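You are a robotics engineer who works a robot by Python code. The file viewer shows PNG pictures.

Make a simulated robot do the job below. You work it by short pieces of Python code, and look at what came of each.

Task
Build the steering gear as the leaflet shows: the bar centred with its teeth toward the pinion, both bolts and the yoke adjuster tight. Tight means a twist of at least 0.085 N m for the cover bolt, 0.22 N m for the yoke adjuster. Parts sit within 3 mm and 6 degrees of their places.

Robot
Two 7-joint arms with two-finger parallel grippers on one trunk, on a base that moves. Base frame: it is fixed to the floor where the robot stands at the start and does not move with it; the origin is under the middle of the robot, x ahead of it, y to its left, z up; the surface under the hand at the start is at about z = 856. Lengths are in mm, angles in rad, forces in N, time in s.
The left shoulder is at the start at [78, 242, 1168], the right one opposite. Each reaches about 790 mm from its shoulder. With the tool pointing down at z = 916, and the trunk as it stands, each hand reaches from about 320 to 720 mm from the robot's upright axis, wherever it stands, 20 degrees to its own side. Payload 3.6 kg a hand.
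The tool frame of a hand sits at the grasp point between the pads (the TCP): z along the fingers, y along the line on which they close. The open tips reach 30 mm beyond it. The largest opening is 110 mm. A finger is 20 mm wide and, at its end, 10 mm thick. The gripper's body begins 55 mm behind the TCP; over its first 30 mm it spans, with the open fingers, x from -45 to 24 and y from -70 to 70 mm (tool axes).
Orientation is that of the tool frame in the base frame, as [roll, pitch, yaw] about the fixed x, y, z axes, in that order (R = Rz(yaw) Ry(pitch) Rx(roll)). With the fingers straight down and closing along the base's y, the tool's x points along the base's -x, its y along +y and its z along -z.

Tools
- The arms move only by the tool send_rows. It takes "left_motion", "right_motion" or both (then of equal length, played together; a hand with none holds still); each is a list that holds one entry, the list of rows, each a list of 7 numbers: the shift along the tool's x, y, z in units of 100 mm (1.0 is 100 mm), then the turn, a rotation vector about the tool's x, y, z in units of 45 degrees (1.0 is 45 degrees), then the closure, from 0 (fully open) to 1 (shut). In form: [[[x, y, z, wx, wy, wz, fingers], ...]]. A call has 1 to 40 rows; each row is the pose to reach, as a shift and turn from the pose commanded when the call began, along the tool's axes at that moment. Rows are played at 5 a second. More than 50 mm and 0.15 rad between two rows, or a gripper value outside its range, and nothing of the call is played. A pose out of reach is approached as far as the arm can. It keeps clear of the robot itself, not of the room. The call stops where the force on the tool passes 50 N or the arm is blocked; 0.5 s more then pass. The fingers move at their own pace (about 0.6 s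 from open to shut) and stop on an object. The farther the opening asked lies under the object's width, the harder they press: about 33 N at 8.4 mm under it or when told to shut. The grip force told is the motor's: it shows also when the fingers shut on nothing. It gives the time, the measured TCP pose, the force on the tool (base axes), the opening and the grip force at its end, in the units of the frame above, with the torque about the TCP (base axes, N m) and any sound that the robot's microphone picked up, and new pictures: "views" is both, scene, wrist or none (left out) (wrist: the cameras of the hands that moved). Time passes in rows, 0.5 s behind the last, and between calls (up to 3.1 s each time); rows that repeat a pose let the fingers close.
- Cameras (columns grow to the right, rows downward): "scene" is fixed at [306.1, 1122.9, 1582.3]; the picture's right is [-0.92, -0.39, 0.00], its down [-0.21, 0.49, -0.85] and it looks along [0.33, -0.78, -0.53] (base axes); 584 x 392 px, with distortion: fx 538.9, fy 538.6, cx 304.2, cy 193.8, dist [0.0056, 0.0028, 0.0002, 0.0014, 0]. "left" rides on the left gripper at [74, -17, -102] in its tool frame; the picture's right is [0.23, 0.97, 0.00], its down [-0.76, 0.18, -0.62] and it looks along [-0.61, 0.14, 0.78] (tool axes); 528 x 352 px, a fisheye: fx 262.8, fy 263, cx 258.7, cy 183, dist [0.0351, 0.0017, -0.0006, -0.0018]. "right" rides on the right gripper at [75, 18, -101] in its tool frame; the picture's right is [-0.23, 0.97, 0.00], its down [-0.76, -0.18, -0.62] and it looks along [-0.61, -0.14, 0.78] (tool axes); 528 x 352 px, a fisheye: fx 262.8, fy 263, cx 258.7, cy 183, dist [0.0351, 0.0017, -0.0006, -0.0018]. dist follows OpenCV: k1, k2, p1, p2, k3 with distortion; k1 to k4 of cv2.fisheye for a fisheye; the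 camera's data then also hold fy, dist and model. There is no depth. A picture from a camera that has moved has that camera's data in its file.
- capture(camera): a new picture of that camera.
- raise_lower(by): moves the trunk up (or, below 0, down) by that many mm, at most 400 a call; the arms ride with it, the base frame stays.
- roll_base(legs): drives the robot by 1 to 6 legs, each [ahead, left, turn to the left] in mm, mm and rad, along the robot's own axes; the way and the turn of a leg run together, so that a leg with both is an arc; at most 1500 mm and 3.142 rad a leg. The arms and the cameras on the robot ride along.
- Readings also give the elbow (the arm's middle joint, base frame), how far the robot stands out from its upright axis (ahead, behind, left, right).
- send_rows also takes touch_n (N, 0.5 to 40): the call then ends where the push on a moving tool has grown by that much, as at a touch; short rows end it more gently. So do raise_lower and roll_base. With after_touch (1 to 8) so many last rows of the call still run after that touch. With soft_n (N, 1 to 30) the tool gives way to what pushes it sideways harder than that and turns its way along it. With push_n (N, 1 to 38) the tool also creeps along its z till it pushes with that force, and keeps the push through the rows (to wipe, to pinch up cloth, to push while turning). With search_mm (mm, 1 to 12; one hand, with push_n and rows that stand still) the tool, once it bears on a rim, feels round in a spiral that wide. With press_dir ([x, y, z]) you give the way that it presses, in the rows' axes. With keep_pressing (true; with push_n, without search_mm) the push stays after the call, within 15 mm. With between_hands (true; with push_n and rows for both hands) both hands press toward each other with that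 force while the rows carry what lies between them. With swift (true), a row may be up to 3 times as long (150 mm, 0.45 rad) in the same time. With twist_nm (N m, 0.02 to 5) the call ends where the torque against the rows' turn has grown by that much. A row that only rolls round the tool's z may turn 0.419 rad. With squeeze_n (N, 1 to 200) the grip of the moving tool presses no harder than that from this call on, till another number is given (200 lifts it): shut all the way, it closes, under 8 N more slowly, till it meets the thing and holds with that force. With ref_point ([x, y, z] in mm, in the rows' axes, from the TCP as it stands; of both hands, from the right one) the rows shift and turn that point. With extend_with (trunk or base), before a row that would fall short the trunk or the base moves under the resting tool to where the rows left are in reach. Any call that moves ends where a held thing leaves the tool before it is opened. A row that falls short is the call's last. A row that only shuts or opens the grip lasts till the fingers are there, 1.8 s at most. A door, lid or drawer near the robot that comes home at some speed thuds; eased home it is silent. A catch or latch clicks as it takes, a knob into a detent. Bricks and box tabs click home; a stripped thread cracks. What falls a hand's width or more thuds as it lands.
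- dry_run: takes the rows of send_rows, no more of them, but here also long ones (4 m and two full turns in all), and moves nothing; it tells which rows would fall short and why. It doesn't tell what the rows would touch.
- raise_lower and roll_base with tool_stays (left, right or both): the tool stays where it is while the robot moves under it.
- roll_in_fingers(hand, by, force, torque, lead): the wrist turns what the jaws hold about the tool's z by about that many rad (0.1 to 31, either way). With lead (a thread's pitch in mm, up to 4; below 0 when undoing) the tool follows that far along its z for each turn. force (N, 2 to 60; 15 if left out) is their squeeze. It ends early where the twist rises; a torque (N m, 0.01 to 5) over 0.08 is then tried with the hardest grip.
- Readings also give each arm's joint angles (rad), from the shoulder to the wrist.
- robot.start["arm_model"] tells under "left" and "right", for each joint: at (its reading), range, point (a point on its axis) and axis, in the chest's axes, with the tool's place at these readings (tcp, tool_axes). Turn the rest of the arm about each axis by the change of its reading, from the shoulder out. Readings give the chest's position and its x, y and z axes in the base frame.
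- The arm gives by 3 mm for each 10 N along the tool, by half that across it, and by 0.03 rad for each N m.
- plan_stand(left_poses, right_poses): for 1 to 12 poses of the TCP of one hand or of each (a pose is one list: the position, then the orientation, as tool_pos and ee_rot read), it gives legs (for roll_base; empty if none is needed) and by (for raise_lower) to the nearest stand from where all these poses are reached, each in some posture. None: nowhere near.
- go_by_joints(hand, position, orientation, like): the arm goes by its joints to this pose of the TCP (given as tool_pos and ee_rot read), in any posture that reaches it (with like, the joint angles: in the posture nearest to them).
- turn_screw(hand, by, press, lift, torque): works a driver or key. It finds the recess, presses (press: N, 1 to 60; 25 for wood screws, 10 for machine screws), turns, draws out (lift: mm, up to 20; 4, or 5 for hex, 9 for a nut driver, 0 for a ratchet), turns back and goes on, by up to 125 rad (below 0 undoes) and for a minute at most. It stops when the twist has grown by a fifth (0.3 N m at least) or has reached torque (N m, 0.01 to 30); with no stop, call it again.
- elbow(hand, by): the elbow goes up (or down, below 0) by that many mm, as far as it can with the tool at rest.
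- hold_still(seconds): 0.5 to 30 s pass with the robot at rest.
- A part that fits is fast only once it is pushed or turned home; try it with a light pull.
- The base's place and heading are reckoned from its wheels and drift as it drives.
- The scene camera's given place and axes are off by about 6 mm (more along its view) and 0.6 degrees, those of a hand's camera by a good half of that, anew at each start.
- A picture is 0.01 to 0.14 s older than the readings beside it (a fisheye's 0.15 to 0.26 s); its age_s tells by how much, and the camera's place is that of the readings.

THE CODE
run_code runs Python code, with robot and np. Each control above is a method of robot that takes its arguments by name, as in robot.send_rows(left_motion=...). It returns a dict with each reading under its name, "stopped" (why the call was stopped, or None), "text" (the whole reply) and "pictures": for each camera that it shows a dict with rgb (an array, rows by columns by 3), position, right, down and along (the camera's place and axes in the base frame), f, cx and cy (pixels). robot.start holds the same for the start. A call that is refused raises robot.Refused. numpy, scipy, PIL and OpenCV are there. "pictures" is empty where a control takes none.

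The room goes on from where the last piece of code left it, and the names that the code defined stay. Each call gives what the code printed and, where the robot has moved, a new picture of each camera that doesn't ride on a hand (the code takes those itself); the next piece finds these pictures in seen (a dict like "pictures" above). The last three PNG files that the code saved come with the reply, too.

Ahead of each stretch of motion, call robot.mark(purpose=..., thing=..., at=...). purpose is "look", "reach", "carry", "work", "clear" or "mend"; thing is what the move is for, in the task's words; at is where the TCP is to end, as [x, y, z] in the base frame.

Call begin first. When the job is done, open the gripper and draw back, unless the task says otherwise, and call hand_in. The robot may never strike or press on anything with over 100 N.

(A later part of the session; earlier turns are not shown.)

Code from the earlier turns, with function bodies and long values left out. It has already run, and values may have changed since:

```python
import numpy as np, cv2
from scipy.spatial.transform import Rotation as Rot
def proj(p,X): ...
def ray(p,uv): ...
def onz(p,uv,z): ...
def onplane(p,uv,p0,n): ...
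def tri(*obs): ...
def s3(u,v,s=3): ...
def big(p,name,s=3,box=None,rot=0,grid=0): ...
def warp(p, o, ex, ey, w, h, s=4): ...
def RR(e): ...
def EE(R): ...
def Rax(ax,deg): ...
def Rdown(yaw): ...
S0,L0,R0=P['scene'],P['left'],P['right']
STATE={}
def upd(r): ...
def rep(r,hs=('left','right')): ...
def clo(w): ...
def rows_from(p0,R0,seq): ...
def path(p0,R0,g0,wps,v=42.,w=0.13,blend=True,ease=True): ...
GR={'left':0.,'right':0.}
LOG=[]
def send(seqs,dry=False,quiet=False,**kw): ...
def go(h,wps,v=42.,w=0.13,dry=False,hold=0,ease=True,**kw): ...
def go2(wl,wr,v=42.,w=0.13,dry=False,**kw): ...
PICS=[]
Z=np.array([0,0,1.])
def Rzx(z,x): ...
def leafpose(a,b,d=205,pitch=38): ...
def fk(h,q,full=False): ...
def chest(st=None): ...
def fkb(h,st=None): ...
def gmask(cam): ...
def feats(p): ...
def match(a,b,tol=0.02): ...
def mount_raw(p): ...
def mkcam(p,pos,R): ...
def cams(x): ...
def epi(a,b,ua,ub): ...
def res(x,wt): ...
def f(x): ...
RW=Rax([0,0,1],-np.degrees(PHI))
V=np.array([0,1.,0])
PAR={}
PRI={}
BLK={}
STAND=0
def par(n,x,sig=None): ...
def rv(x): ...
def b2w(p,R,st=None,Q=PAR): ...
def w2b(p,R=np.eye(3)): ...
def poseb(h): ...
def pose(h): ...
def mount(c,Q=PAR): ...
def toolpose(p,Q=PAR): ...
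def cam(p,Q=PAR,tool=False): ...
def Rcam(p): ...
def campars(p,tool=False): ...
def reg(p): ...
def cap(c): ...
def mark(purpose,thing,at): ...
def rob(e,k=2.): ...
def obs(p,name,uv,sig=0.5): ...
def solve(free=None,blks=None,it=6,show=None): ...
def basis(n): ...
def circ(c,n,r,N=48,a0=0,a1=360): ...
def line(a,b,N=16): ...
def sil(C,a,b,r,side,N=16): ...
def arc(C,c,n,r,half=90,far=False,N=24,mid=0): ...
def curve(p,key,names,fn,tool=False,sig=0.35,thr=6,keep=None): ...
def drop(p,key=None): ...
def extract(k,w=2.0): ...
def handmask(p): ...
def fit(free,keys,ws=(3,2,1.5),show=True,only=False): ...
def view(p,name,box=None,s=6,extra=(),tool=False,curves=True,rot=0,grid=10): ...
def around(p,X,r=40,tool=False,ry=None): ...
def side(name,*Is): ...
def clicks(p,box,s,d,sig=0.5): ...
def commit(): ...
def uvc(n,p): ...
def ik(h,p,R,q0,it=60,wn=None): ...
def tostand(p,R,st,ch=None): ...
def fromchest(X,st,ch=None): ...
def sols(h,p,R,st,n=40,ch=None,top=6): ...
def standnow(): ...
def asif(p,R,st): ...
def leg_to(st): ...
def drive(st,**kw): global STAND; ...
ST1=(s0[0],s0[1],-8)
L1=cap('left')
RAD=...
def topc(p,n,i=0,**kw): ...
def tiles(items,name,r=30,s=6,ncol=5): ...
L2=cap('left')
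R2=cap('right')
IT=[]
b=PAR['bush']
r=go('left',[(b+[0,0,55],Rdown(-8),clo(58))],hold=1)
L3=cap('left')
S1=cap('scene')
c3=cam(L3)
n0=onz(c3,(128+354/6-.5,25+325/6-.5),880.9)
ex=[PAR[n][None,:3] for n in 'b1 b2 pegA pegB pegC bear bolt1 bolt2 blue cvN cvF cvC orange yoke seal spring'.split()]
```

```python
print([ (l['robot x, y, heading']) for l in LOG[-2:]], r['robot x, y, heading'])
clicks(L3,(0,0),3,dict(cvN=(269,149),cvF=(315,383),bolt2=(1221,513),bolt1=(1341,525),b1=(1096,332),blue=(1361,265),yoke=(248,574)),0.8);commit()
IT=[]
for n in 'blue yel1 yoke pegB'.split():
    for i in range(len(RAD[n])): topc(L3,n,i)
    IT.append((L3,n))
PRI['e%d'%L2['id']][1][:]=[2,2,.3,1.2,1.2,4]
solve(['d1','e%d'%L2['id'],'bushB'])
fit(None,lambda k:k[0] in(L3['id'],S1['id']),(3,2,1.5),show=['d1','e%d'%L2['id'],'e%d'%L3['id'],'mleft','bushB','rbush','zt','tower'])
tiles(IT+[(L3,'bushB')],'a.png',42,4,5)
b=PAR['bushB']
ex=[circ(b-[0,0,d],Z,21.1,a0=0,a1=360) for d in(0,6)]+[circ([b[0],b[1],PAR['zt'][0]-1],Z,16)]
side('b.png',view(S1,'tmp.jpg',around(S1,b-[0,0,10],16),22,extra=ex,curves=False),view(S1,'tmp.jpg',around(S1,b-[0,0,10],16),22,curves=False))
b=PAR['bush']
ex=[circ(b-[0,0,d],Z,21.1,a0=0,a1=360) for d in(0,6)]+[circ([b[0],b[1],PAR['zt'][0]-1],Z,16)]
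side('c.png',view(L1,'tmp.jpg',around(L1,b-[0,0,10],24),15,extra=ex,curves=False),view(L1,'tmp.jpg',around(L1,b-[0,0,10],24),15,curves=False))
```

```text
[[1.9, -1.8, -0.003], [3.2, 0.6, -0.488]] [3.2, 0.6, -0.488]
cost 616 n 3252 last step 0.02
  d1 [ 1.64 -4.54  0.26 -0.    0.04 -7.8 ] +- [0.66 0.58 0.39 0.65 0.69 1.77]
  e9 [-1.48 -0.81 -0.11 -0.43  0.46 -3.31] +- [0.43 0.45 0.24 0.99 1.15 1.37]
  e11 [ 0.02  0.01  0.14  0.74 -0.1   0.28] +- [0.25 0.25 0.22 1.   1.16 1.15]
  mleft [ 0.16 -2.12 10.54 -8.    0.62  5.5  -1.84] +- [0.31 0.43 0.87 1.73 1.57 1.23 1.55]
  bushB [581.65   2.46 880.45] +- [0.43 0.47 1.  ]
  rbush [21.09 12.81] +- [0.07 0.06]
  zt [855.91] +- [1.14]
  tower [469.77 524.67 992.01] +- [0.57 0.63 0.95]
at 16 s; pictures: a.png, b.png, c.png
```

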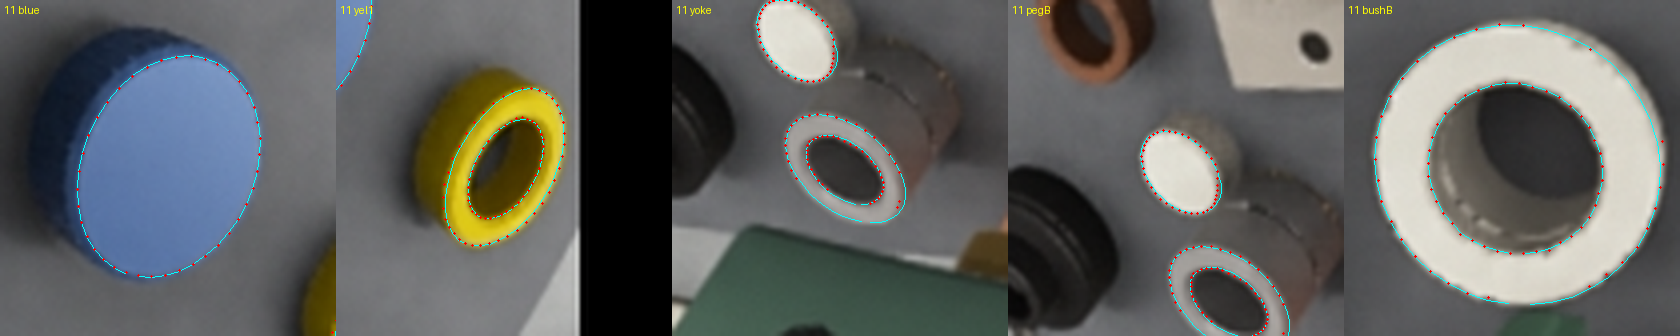

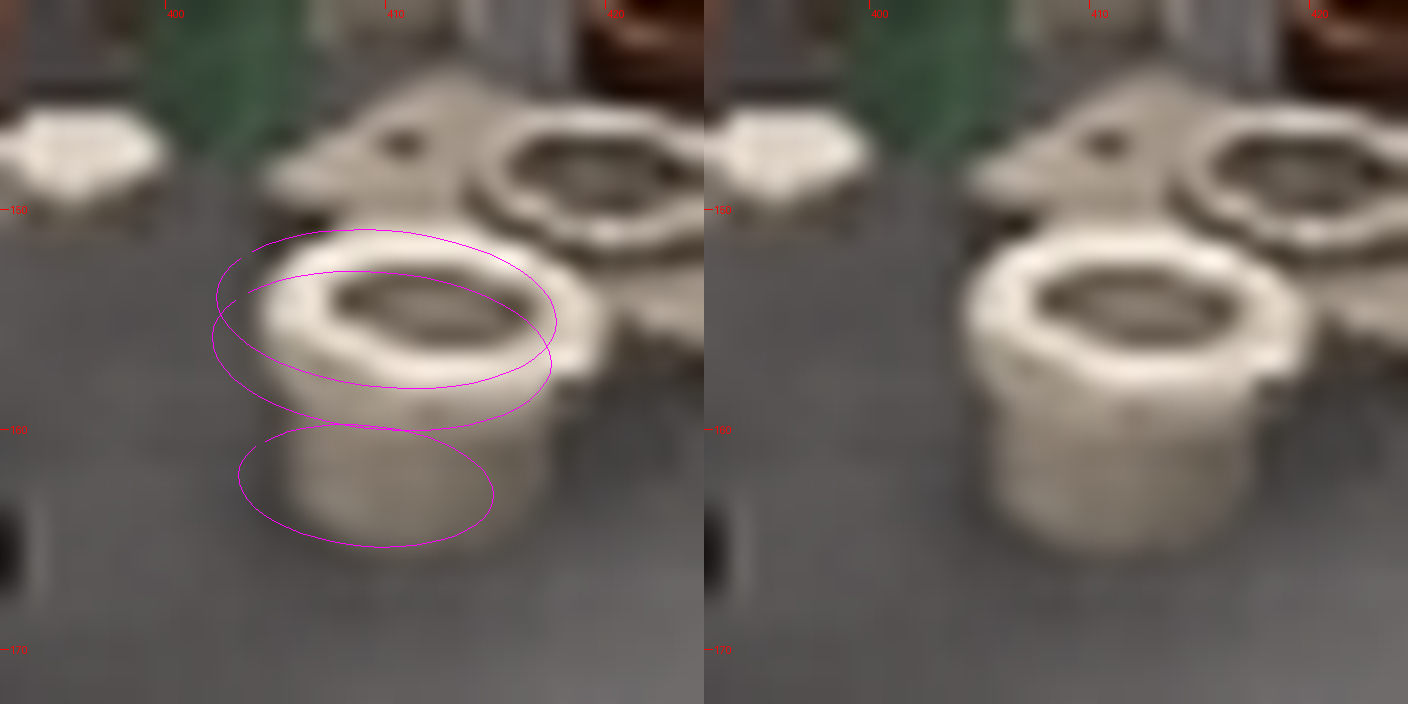

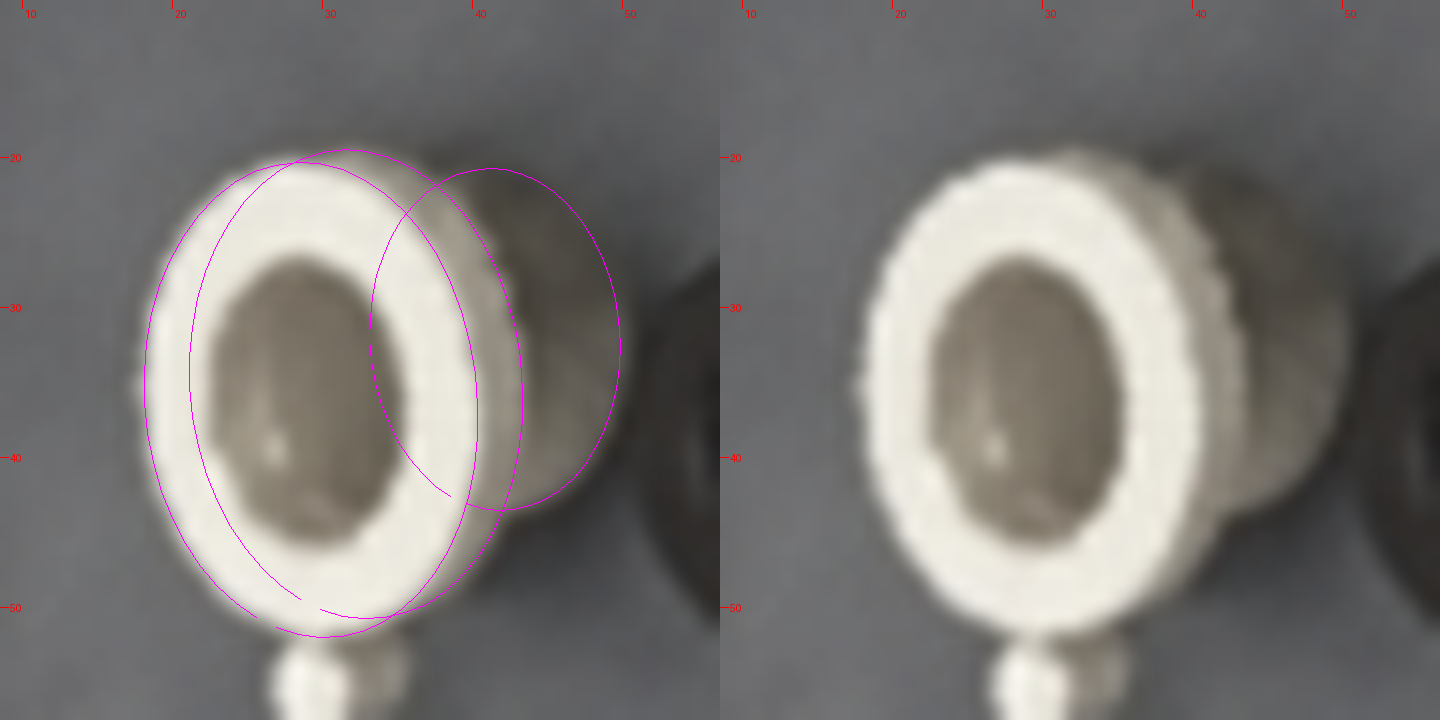

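```python
drop(L3,'bushB');drop(S1)
L4=cap('left');S2=cap('scene');print(L4['age_s'],L3['age_s'])
b=PAR['bushB'].copy()
ex=[circ(b,Z,21.1),circ(b,Z,12.8)]+[circ(PAR[n],Z,PAR['r'+n][0]) for n in('blue','yoke','pegB','yel1')]
view(L4,'a.png',s=3,extra=ex)
view(S2,'b.png',around(S2,b-[0,0,10],16),22,extra=ex,curves=False)
r=robot.capture(camera='left');print(r.keys())
```

```text
0.17 0.17
dict_keys(['stopped', 'text', 'taken', 'pictures'])
at 16 s; pictures: a.png, b.png
```

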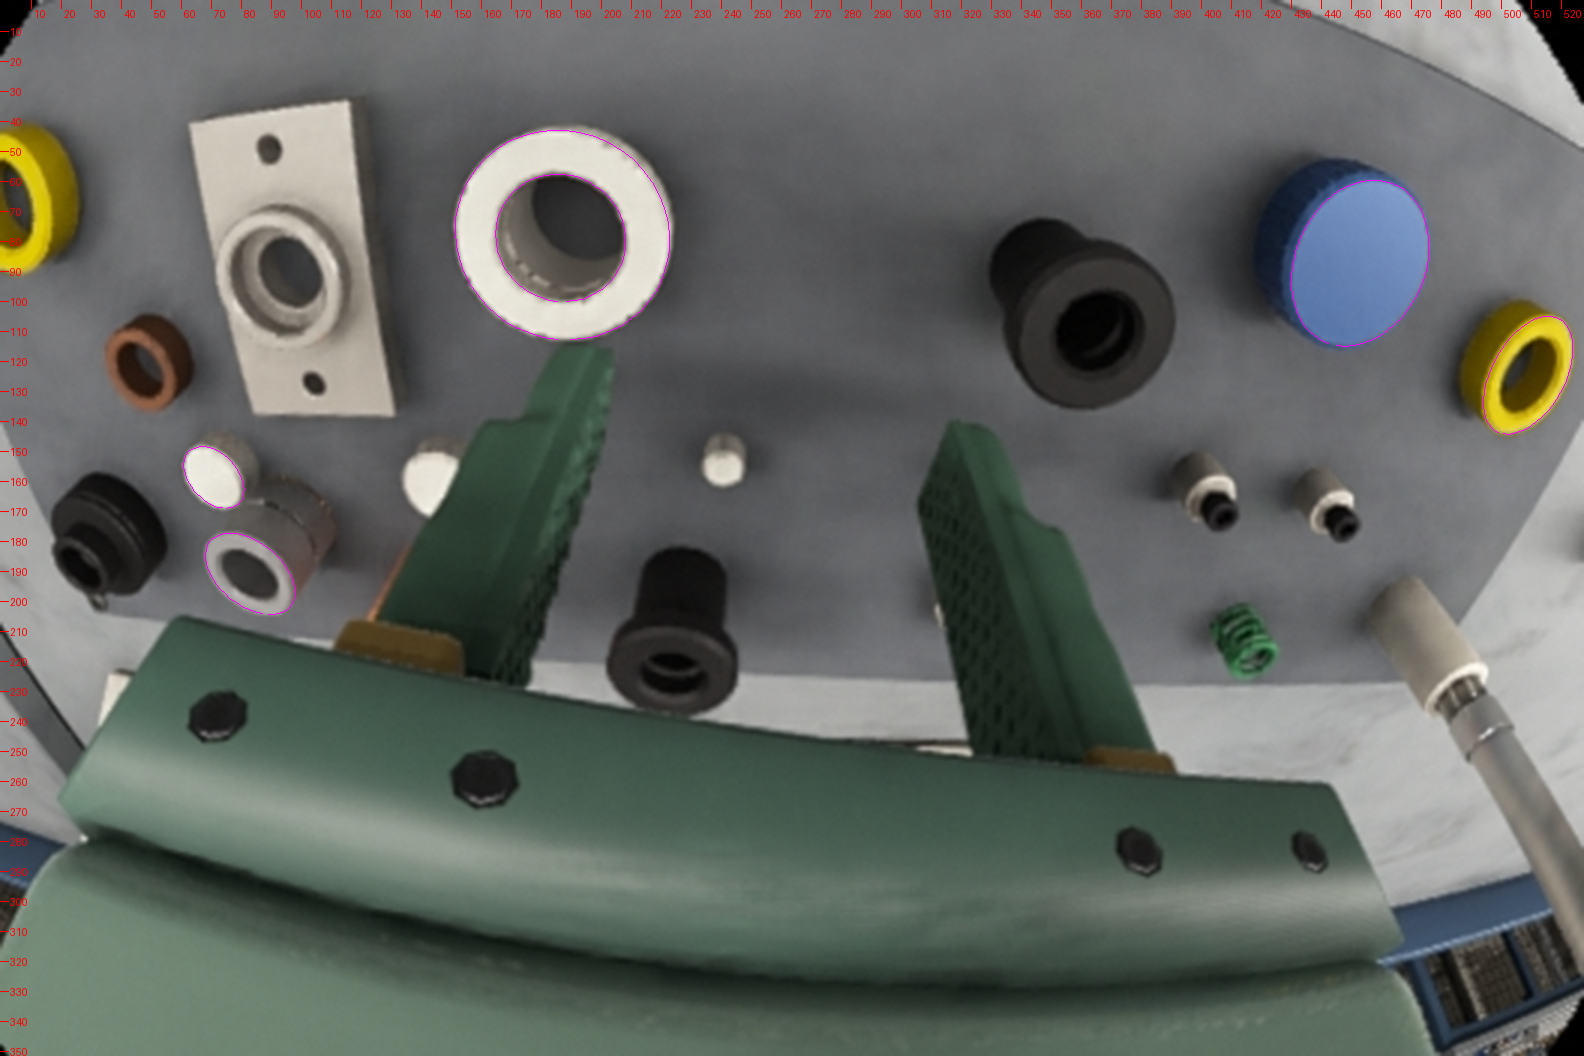

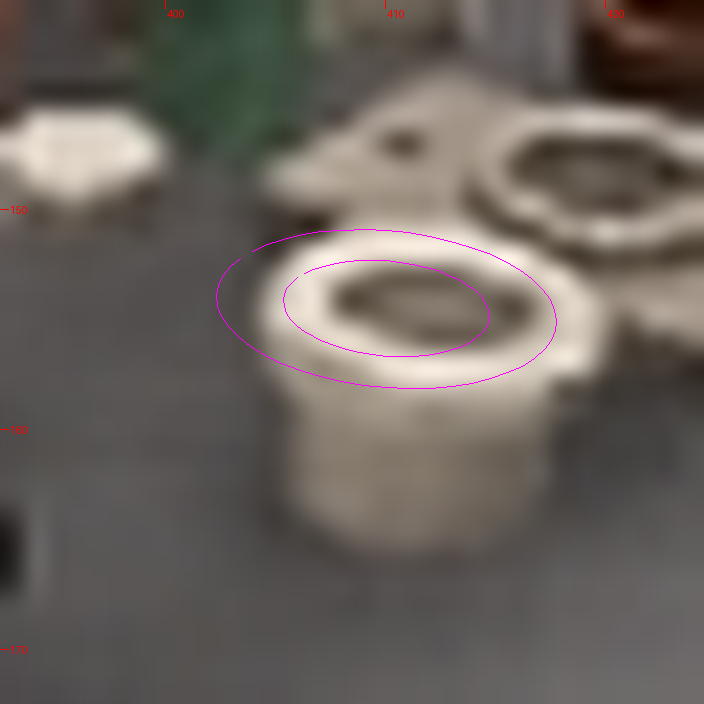

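```python
n1=onz(cam(S2),(412.2,154.3),880.5);print(n1)
t=np.array([578,-3,933.])
mark('reach','white bushing',t)
r=go('left',[(t,Rdown(-8),None)],hold=2)
L5=cap('left');S3=cap('scene')
ex=[circ(n1,Z,21.1),circ(n1,Z,12.8)]+[circ(PAR[n],Z,PAR['r'+n][0]) for n in('blue','yoke','pegB','yel1','yel2')]
view(L5,'a.png',s=3,extra=ex)
```

```text
[577.92  -2.51 880.5 ]
t 16.7 stopped: None
  left [541.0, -202.8, 934.8] [180.   -0.2 152. ] F [-0.6, -0.2, 0.4] T [0.01, -0.01, 0.01] w 59.1 gf 0.0 q [ 1.72  0.27 -1.69  1.24  2.14 -1.75  1.51]
  extra {'left_mean force': [-0.54, -0.63, 0.02], 'right_mean force': [0.48, -0.49, 0.09], "left joints allow a turn about the tool's z of": [4.887, -1.92]}
at 17 s; pictures: scene, a.png
```

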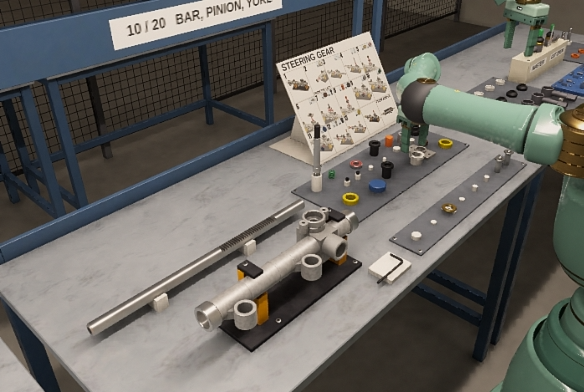

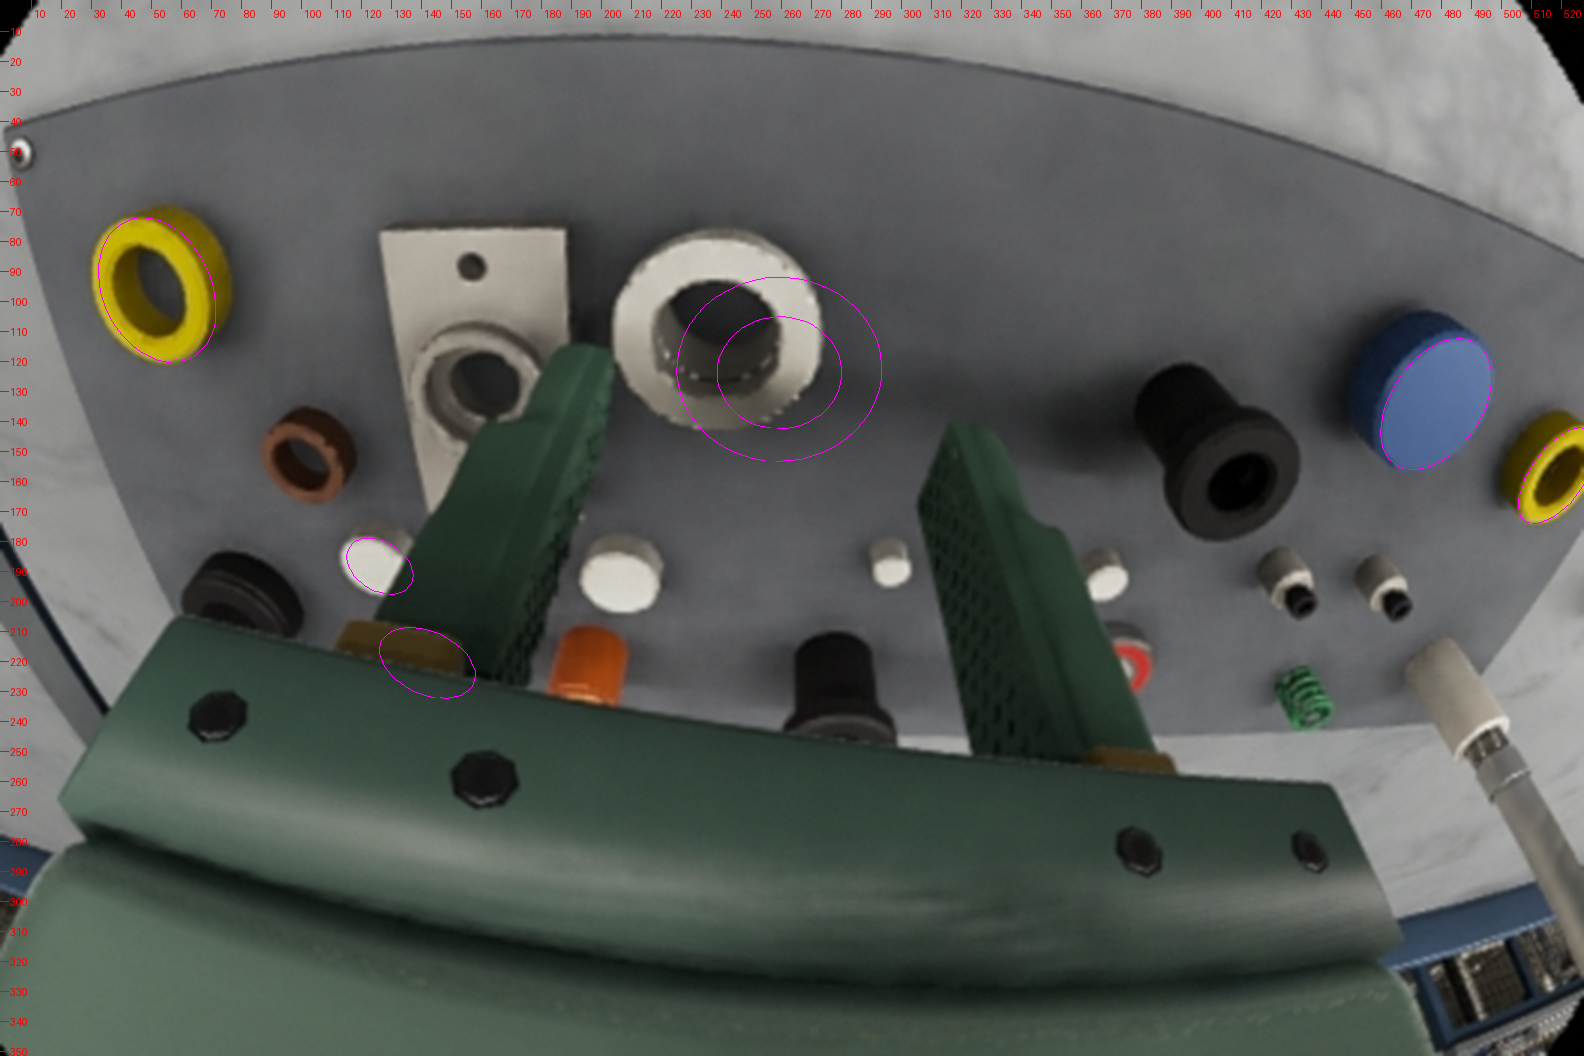

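```python
n0=onz(cam(L5),s3(716,334),880.5);PAR['bushB'][:]=n0
for i in(0,1): curve(L5,'bushB%d'%i,['bushB','rbush'],lambda Q,C,i=i:circ(Q['bushB'],Z,Q['rbush'][i],40) if i else arc(C,Q['bushB'],Z,Q['rbush'][0],120,far=True,N=30))
for n in 'blue yel2'.split():
    for i in range(len(RAD[n])): topc(L5,n,i)
clicks(L5,(0,0),3,dict(cvN=(472,266),bolt2=(1302,603),bolt1=(1399,606),t1sNR=(20,153)),0.8);commit()
fit(['bushB','yel2','e%d'%L5['id']],lambda k:k[0]==L5['id'],(4,3),show=None)
fit(None,lambda k:k[0] in(L5['id'],L3['id']),(2,1.5),show=['d1','e%d'%L5['id'],'e%d'%L3['id'],'mleft','bushB','rbush','zt','tower','cvN','cvF'])
b=PAR['bushB'];ex=[circ(b,Z,21.1),circ(b,Z,12.8)]
side('a.png',view(L5,'tmp.jpg',around(L5,b,50),8),view(S3,'tmp.jpg',around(S3,b,16),25,extra=ex))
```

```text
cost 622 n 3310 last step 0.01
  d1 [ 1.84 -3.79  0.17  0.   -0.03 -8.  ] +- [0.62 0.51 0.38 0.64 0.68 1.52]
  e15 [ 0.23  0.29 -0.42  0.08 -0.64  0.36] +- [0.2  0.22 0.19 0.98 1.15 0.91]
  e11 [-0.2  -0.28  0.32  0.38  0.17 -0.14] +- [0.2  0.22 0.2  0.94 1.14 0.93]
  mleft [ 0.31 -2.09 10.65 -7.65 -0.27  5.02 -1.96] +- [0.29 0.42 0.86 1.65 1.45 1.19 1.46]
  bushB [571.23 -14.71 880.87] +- [0.43 0.45 0.97]
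  rbush [21.1 12.8] +- [0.07 0.06]
  zt [855.98] +- [1.11]
  tower [469.79 524.48 991.92] +- [0.56 0.61 0.94]
  cvN [564.4  -71.11 860.81] +- [0.58 0.74 1.53]
  cvF [624.4  -70.05 861.12] +- [0.84 0.87 1.69]
at 17 s; pictures: a.png
```

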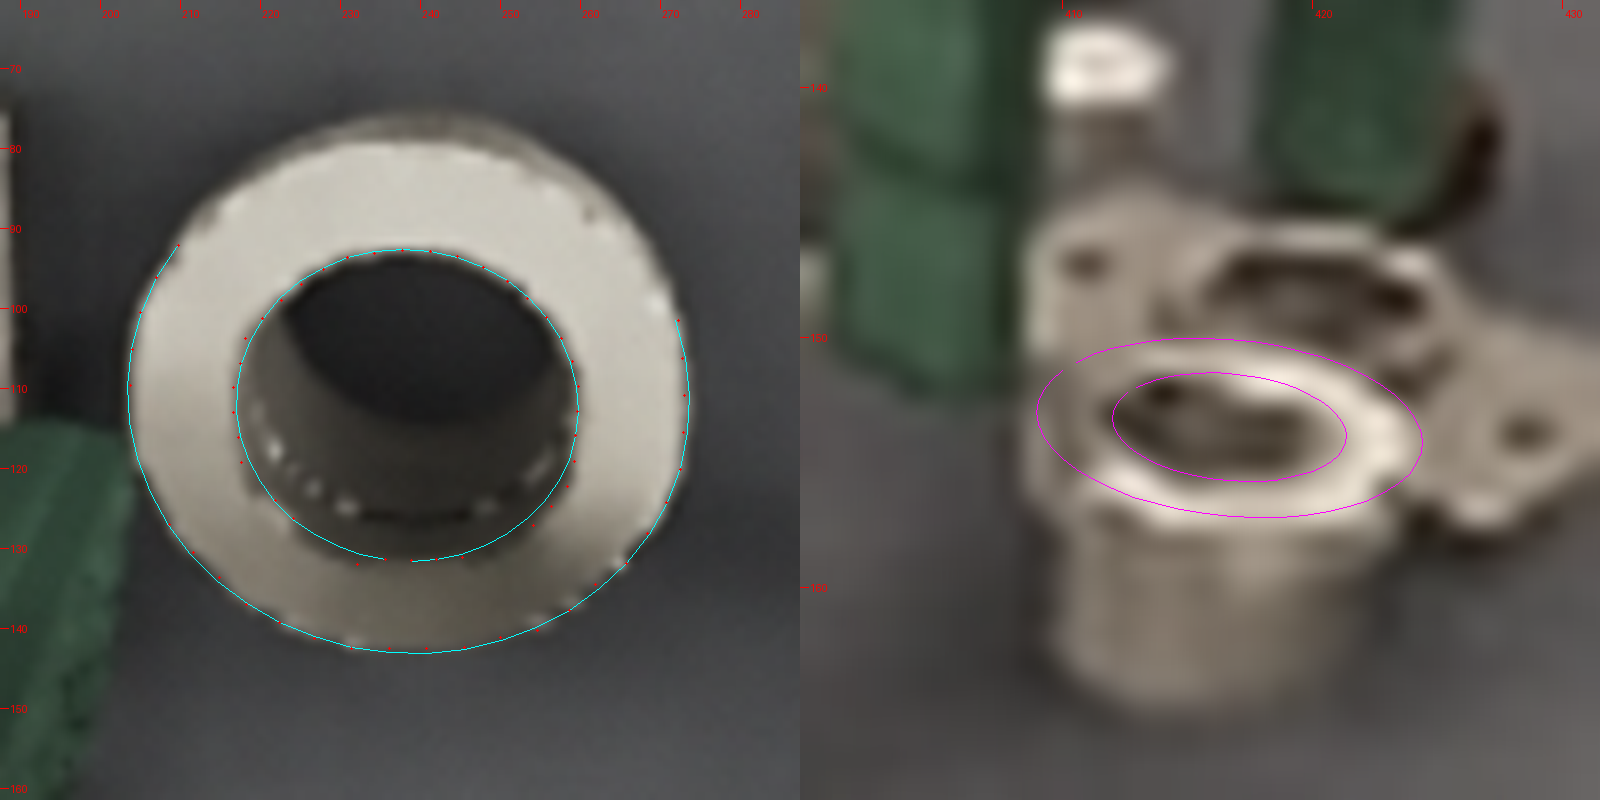

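```python
b=PAR['bushB'].copy();t=b+[0,0,24.8];Rg=Rdown(-8)
mark('reach','white bushing',t)
r=go('left',[(b+[0,0,38],Rg,clo(54)),(t,Rg,None)],v=12,hold=1)
print(pose('left')[0]-t)
L6=cap('left')
view(L6,'a.png',around(L6,b,90,ry=70),8,extra=[circ(b,Z,21.1),circ(b,Z,12.8)])
```

```text
t 18.4 stopped: None
  left [532.9, -210.7, 905.2] [-180.     0.3  151.5] F [0.8, 0.4, 0.6] T [-0.02, -0.01, 0.0] w 54.2 gf 0.1 q [ 1.67  0.24 -1.7   1.22  2.07 -1.7   1.5 ]
  extra {"left joints allow a turn about the tool's z of": [4.712, -1.92]}
[ 1.12  1.61 -0.29]
at 18 s; pictures: scene, a.png
```

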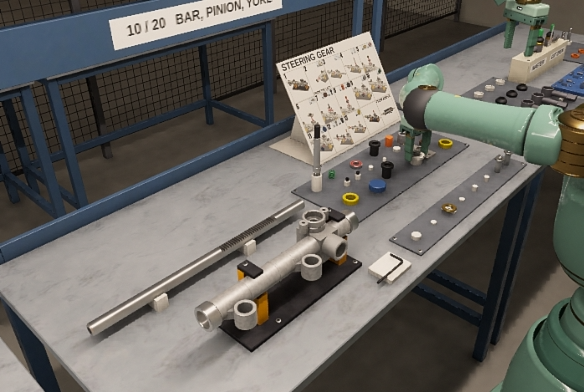

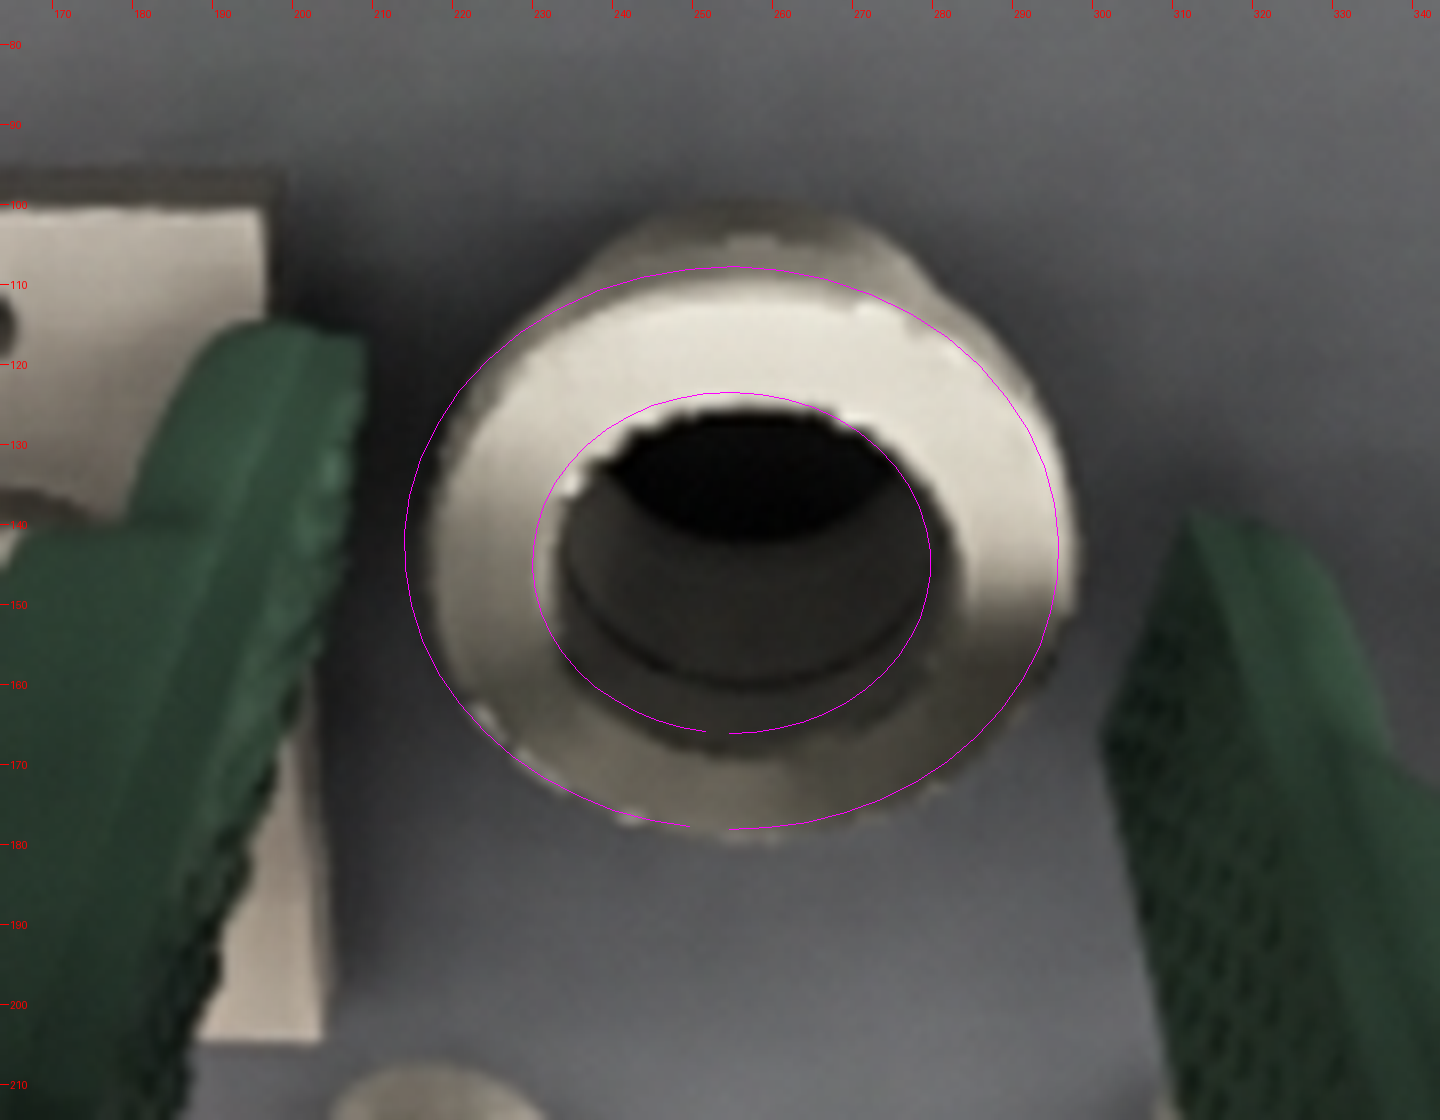

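```python
def loose(p,t=2.,r=3.): PRI['e%d'%p['id']][1][:]=[t,t,t,r,r,r]
loose(L6)
for i in(0,1): curve(L6,'bushB%d'%i,['bushB','rbush'],lambda Q,C,i=i:circ(Q['bushB'],Z,Q['rbush'][i],40) if i else arc(C,Q['bushB'],Z,Q['rbush'][0],100,far=True,N=30))
fit(['e%d'%L6['id']],lambda k:k[0]==L6['id'],(4,3,2))
ex=[circ(PAR[n],Z,PAR['r'+n][0]) for n in('blue','yoke','pegB','yel1','yel2','pegA')]+[PAR[n][None] for n in('cvN','cvF','bolt1','bolt2','t1sNR','b1','seal')]
view(L6,'a.png',s=3,extra=ex)
for l in LOG[-3:]:
    p,R=fkb('left',l);print(p-l['left_tool_pos'],l['chest position'],l['chest axes'][0],l['robot x, y, heading'])
for p in(L0,L1,L2,L3,L5,L6): print(mount_raw(p)[0])
```

```text
cost 52 n 55 last step 0.01
[0.8  1.03 0.17] [54.0, -27.8, 1167.6] [0.8706, -0.4635, -0.165] [3.2, 0.6, -0.488]
[0.62 1.   0.36] [53.9, -27.8, 1167.6] [0.8706, -0.4634, -0.165] [3.3, 0.6, -0.488]
[1.51 0.62 0.42] [53.9, -27.7, 1167.6] [0.8706, -0.4635, -0.1649] [3.2, 0.6, -0.488]
[  72.99  -17.78 -101.07]
[  73.09  -19.4  -100.44]
[  73.16  -17.02 -101.25]
[  73.04  -17.99 -101.54]
[  73.53  -16.44 -102.09]
[  72.8   -17.86 -101.33]
at 18 s; pictures: a.png
```

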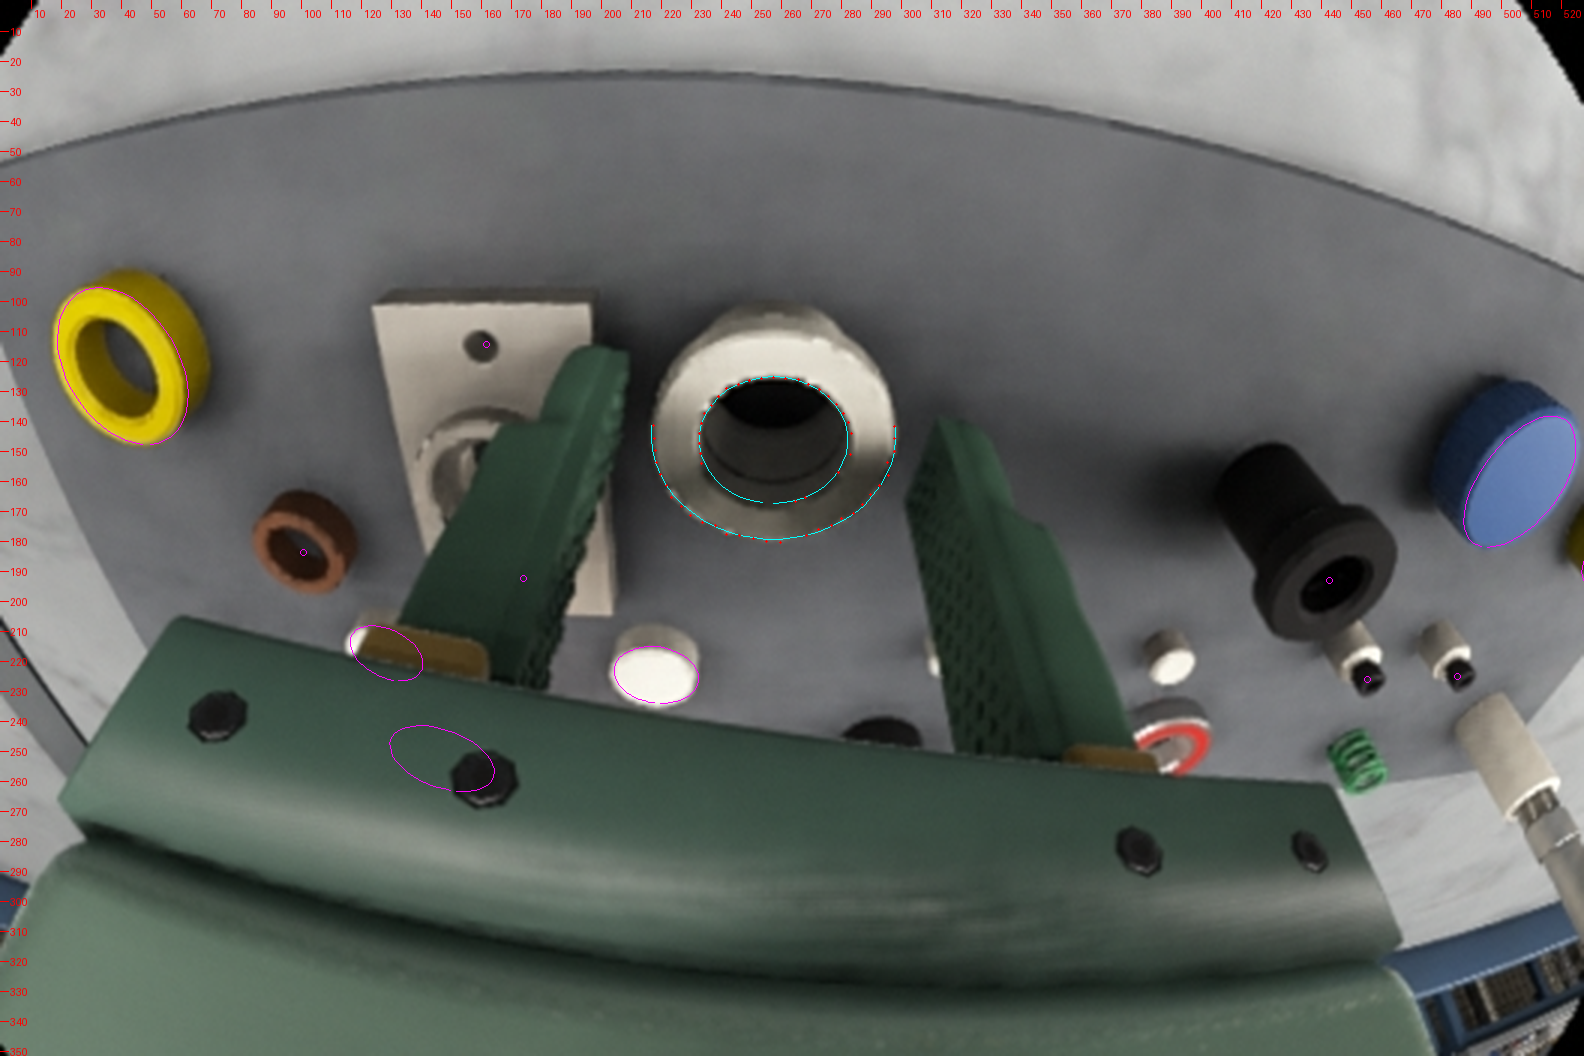

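```python
ESIG=[.7,.7,.5,2.,2.,2.]
for p in PICS:
    if p['cam']!='scene' and p is not L2: PRI['e%d'%p['id']][1][:]=ESIG
def reg(p):
    p['st']=STAND
    if p['cam']!='scene': par('e%d'%p['id'],np.zeros(6),ESIG)
for n in 'blue yel2 pegA'.split():
    for i in range(len(RAD[n])): topc(L6,n,i)
clicks(L6,(0,0),3,dict(cvN=(480,347)),0.5);commit()
fit(None,lambda k:k[0] in(L6['id'],),(2.5,1.5),show=['d1','e%d'%L6['id'],'e%d'%L5['id'],'e%d'%L3['id'],'mleft','mright','bushB','rbush','zt','tower'])
t,R=toolpose(L6);print('bush in tool',R.T@(PAR['bushB']-t))
def grip(h,w=None,**kw):
    p,R=pose(h);g=1. if w is None else clo(w)
    return send({h:[(p,R,g)]},**kw)
r=grip('left')
L7=cap('left');view(L7,'a.png',around(L7,b,90,ry=70),8)
```

```text
cost 663 n 3507 last step 0.01
  d1 [ 1.42 -3.42  0.17  0.01 -0.1  -7.34] +- [0.94 0.78 0.41 0.65 0.68 2.01]
  e17 [-0.07 -0.56 -0.6   1.11 -0.21 -0.42] +- [0.41 0.41 0.29 1.17 1.78 1.2 ]
  e15 [ 0.45  1.13 -0.25 -1.39 -0.83  0.32] +- [0.41 0.42 0.26 1.17 1.83 1.17]
  e11 [-0.2  -0.43  0.66  0.8  -0.11  0.7 ] +- [0.42 0.45 0.29 1.32 1.81 1.26]
  mleft [ 0.36 -1.57 10.23 -4.4  -0.22  3.68  0.66] +- [0.33 0.44 0.89 1.94 1.77 1.57 1.53]
  mright [ 0.91  6.01 -4.33 -0.96 -0.49 -2.92 -1.48] +- [0.42 0.5  1.03 2.2  2.07 1.52 1.81]
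  bushB [571.16 -13.52 881.25] +- [0.69 0.65 1.06]
  rbush [20.99 12.78] +- [0.07 0.06]
  zt [856.38] +- [1.22]
  tower [469.24 523.46 991.61] +- [0.8  0.88 1.06]
bush in tool [ 0.98 -0.42 23.52]
t 19.5 stopped: None
  left [532.8, -210.9, 906.3] [-180.     0.2  151.5] F [0.3, 0.0, -0.2] T [0.0, -0.01, 0.0] w 39.9 gf 33.4 q [ 1.67  0.24 -1.7   1.22  2.07 -1.7   1.5 ]
  extra {'left_mean force': [-0.18, 0.03, 0.56], 'right_mean force': [0.11, -0.06, -0.08], "left joints allow a turn about the tool's z of": [4.712, -1.92]}
at 20 s; pictures: scene, a.png
```

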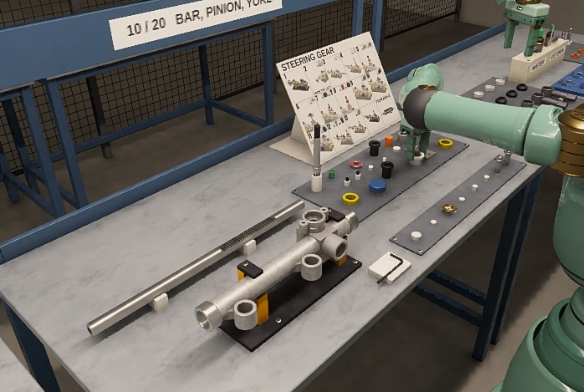

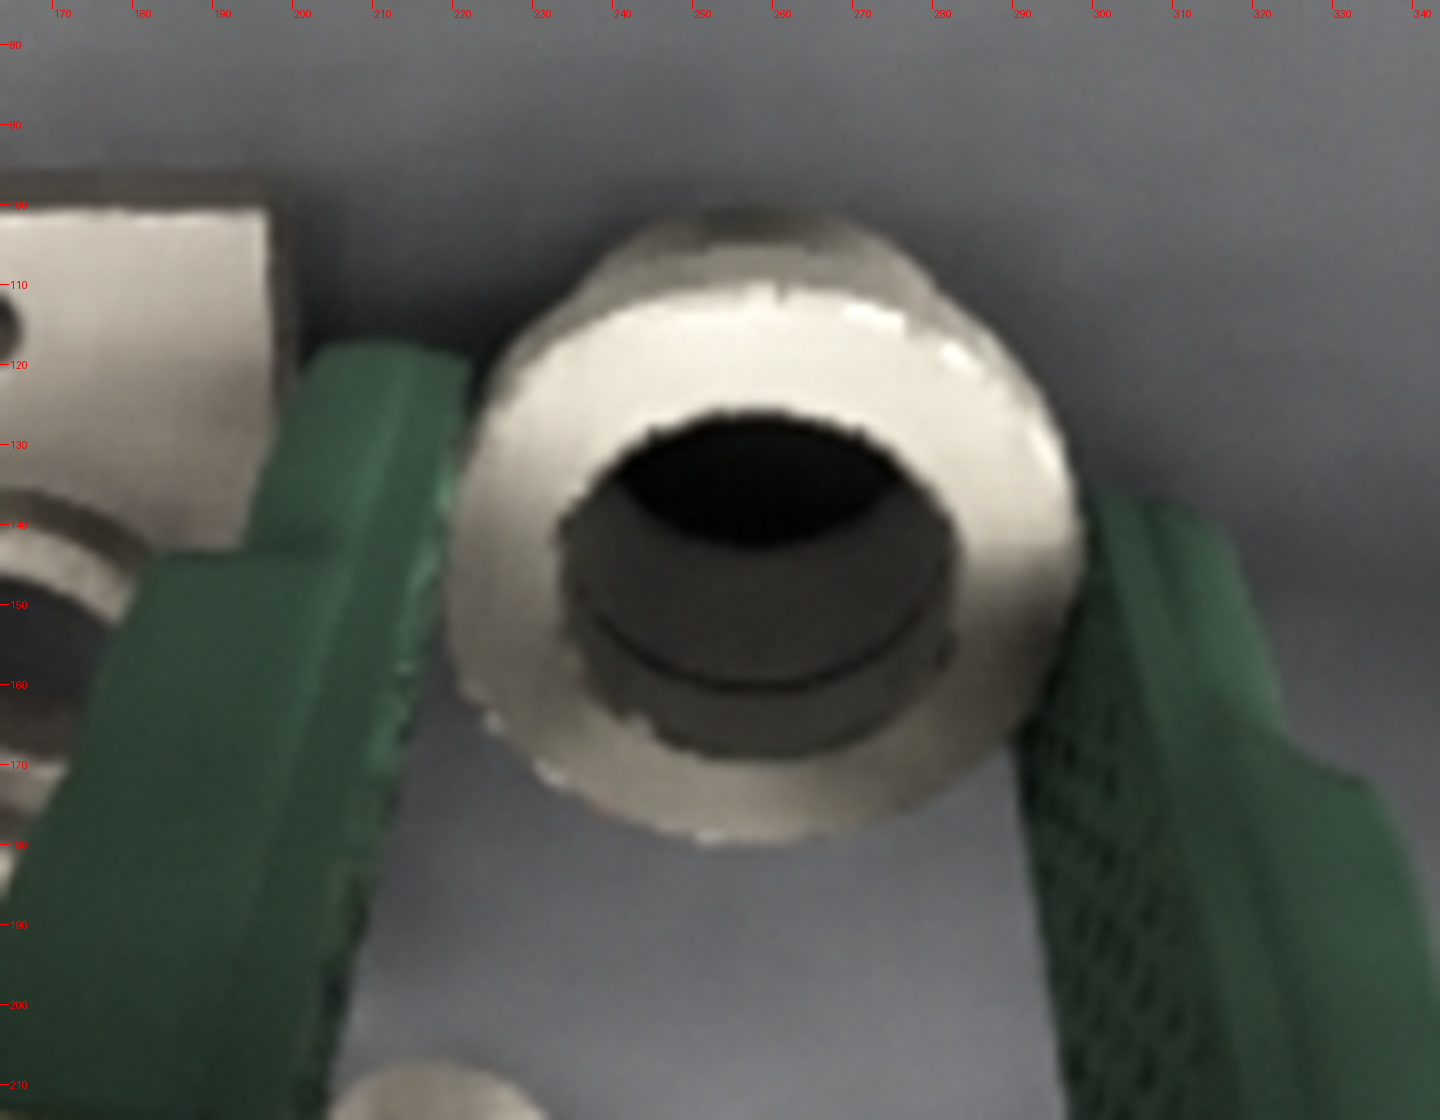

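```python
print(L6['position'],L7['position'],L6['tcp'],L7['tcp'],[fkb('left',l)[0] for l in LOG[-2:]])
a=cv2.cvtColor(L6['rgb'],cv2.COLOR_RGB2GRAY).astype(np.float32);c=cv2.cvtColor(L7['rgb'],cv2.COLOR_RGB2GRAY).astype(np.float32)
print(cv2.phaseCorrelate(a[90:200,10:130],c[90:200,10:130]),cv2.phaseCorrelate(a[120:250,380:528],c[120:250,380:528]))
lib7=r'''
EST={}
def rmix(A,B,k): return A@Rot.from_rotvec(k*Rot.from_matrix(A.T@B).as_rotvec()).as_matrix()
def meas(h): return np.array(STATE[h+'_tool_pos'],float),RR(STATE[h+'_ee_rot'])
def poseb(h): return EST[h]
def resync(hs=('left','right')):
    for h in hs: EST[h]=meas(h)
def adopt(p): EST[p['cam']]=w2b(*toolpose(p))
def send(seqs,dry=False,quiet=False,trust=None,**kw):
    n=max(len(s) for s in seqs.values())
    a={}
    for h,s in seqs.items():
        s=list(s)+[s[-1]]*(n-len(s))
        a[h+'_motion']=[rows_from(*pose(h),s)]
    if dry:
        r=robot.dry_run(**a); print(r['text']); return r
    r=robot.send_rows(**a,**kw); upd(r); LOG.append({k:v for k,v in r.items() if k!='pictures'})
    for h,s in seqs.items():
        GR[h]=s[-1][2];t,R=w2b(*s[-1][:2]);m,Rm=meas(h);d=np.linalg.norm(t-EST[h][0])
        e=m-t;er=np.degrees(Rot.from_matrix(Rm@R.T).as_rotvec())
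        if r['stopped'] or np.linalg.norm(e)>2.8 or np.abs(er).max()>1 or any(k in kw for k in('push_n','soft_n','after_touch')): EST[h]=(m,Rm)
        else:
            k=trust if trust is not None else (0.2 if d<70 else 0.5)
            EST[h]=(t+k*e,rmix(R,Rm,0.6))
        if not quiet: print('  [%s] W'%h,pose(h)[0],'miss',RW@e,er,'F_W',RW@np.array(r.get(h+'_mean force',r[h+'_force'])))
    if not quiet: rep(r,tuple(seqs))
    return r
def rep(r,hs=('left','right')):
    print('t',r.get('time_s'),'stopped:',r.get('stopped'))
    for h in hs:
        print(' ',h,'F',RW@r[h+'_force'],'T',RW@r[h+'_torque'],'w',r[h+'_width'],'gf',r[h+'_finger_force'],'q',np.round(r[h+'_joint angles'],2))
    known=set(robot.start.keys())
    ex={k:v for k,v in r.items() if k not in known}
    e2={k:v for k,v in ex.items() if 'mean force' not in k and 'joints allow' not in k}
    if e2: print('  extra',e2)
    for ln in r['text'].split('\n'):
        if ln.split(':')[0] not in known and ln.split(':')[0] not in ex and ln!=r.get('stopped'): print('  >',ln)
def drive(st,**kw):
    global STAND
    r=robot.roll_base(legs=[leg_to(st)],**kw);upd(r);resync()
    old=PAR['d%d'%STAND].copy();STAND+=1;par('d%d'%STAND,old,[15,15,.5,.7,.7,25])
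    rep(r);print('stand',standnow());return r
def grip(h,w=None,**kw):
    p,R=pose(h);g=1. if w is None else clo(w)
    return send({h:[(p,R,g)]},**kw)
'''
open('lib7.py','w').write(lib7);exec(lib7);resync();adopt(L6)
ST2=(0,700,15)
print('insert');o=sols('left',[452,850,941],Rzx(-V,Z),ST2,30)
print('bar pick');o=sols('right',[630,680,915],Rax(V,-20)@Rdown(-90),ST2,20,top=4)
print('bar start');o=sols('right',[455,140,961],Rax(V,20)@Rdown(-90),ST2,20,top=4)
print('bar 2nd');o=sols('right',[440,180,955],Rax(V,-50)@Rdown(-90),ST2,20,top=4)
print((Rax(V,-20)@Rdown(-90)))
```

```text
[ 459.9 -191.3 1006.1] [ 460.1 -192.1 1007.9] [ 532.9 -210.7  905.2] [ 532.8 -210.9  906.3] [array([ 534.41, -210.08,  905.62]), array([ 533.48, -209.99,  905.59])]
((0.6868839225332195, 0.05432445276890263), 0.9264139660199483) ((-0.5153110631337512, 0.21967250760320667), 0.9525257067268278)
insert
   m 0.94 [ 0.98  0.53 -1.09  1.37 -0.96  1.33 -2.05] elbow [ 184. 1142.  984.]
   m 0.93 [ 0.97  0.53 -1.07  1.37 -0.98  1.34 -2.04] elbow [ 184. 1140.  982.]
   m 0.77 [ 1.2   0.59 -1.47  1.37 -0.57  1.22 -2.23] elbow [ 205. 1161. 1031.]
   m 0.74 [ 1.23  0.59 -1.52  1.37 -0.52  1.22 -2.26] elbow [ 208. 1162. 1037.]
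   m 0.56 [ 0.64  0.15 -0.31  1.37 -1.9   1.9  -1.96] elbow [ 165. 1035.  906.]
   m 0.53 [ 1.44  0.57 -1.86  1.37 -0.19  1.21 -2.47] elbow [ 229. 1163. 1079.]
bar pick
   m 0.49 [ 1.7   0.56 -1.76  1.53 -2.37  1.5  -0.68] elbow [ 445.  424. 1154.]
   m 0.37 [ 0.85 -0.04 -0.2   1.53  2.15  2.43 -2.07] elbow [347. 561. 946.]
   m 0.36 [ 1.98  0.45 -2.21  1.53 -1.99  1.15 -0.48] elbow [ 445.  451. 1224.]
   m 0.10 [ 1.    0.3  -0.64  1.53  2.76  2.29 -1.57] elbow [391. 477. 983.]
bar start
   m 0.59 [ 1.46  0.4   1.41  1.28 -0.78 -2.27  0.95] elbow [ 435.  414. 1099.]
   m 0.46 [ 1.64  1.61 -1.58  1.28 -2.4   2.3  -2.49] elbow [ 236.  189. 1166.]
   m 0.44 [ 1.79  1.61 -1.72  1.28 -2.42  2.31 -2.49] elbow [ 236.  189. 1165.]
   m 0.44 [ 1.74  1.61 -1.67  1.28  2.42 -2.31  2.34] elbow [ 236.  189. 1165.]
bar 2nd
   m 0.35 [ 0.84  2.22 -1.57  2.07  1.81  0.22  1.42] elbow [ 108.  203. 1297.]
   m 0.34 [ 1.01  2.22 -1.64  2.07 -0.95 -0.1  -2.  ] elbow [  85.  198. 1276.]
   m 0.33 [ 1.21  2.24 -1.72  2.07 -2.29  0.08 -0.82] elbow [  62.  194. 1249.]
   m 0.33 [ 1.23  2.24 -1.72  2.07  1.01 -0.1   2.24] elbow [  60.  194. 1246.]
[[-0.    0.94  0.34]
 [ 1.    0.    0.  ]
 [-0.    0.34 -0.94]]
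at 20 s; pictures: none, as the robot has not moved
```

```python
p0,R0_=pose('left')
pl,Rl=asif([452,900,1085],Rzx(-V,Z),ST2)
print(pl,Rl)
wps=[(p0+[0,0,60],R0_,None),(p0+[-15,5,125],rmix(R0_,Rl,0.2),None),(pl,Rl,None)]
go('left',wps,dry=True)
```

```text
[ 496.28   12.19 1085.  ] [[ 0.   -0.92 -0.39]
 [ 0.    0.39 -0.92]
 [ 1.    0.    0.  ]]
every row is in reach
at 20 s; pictures: scene
```

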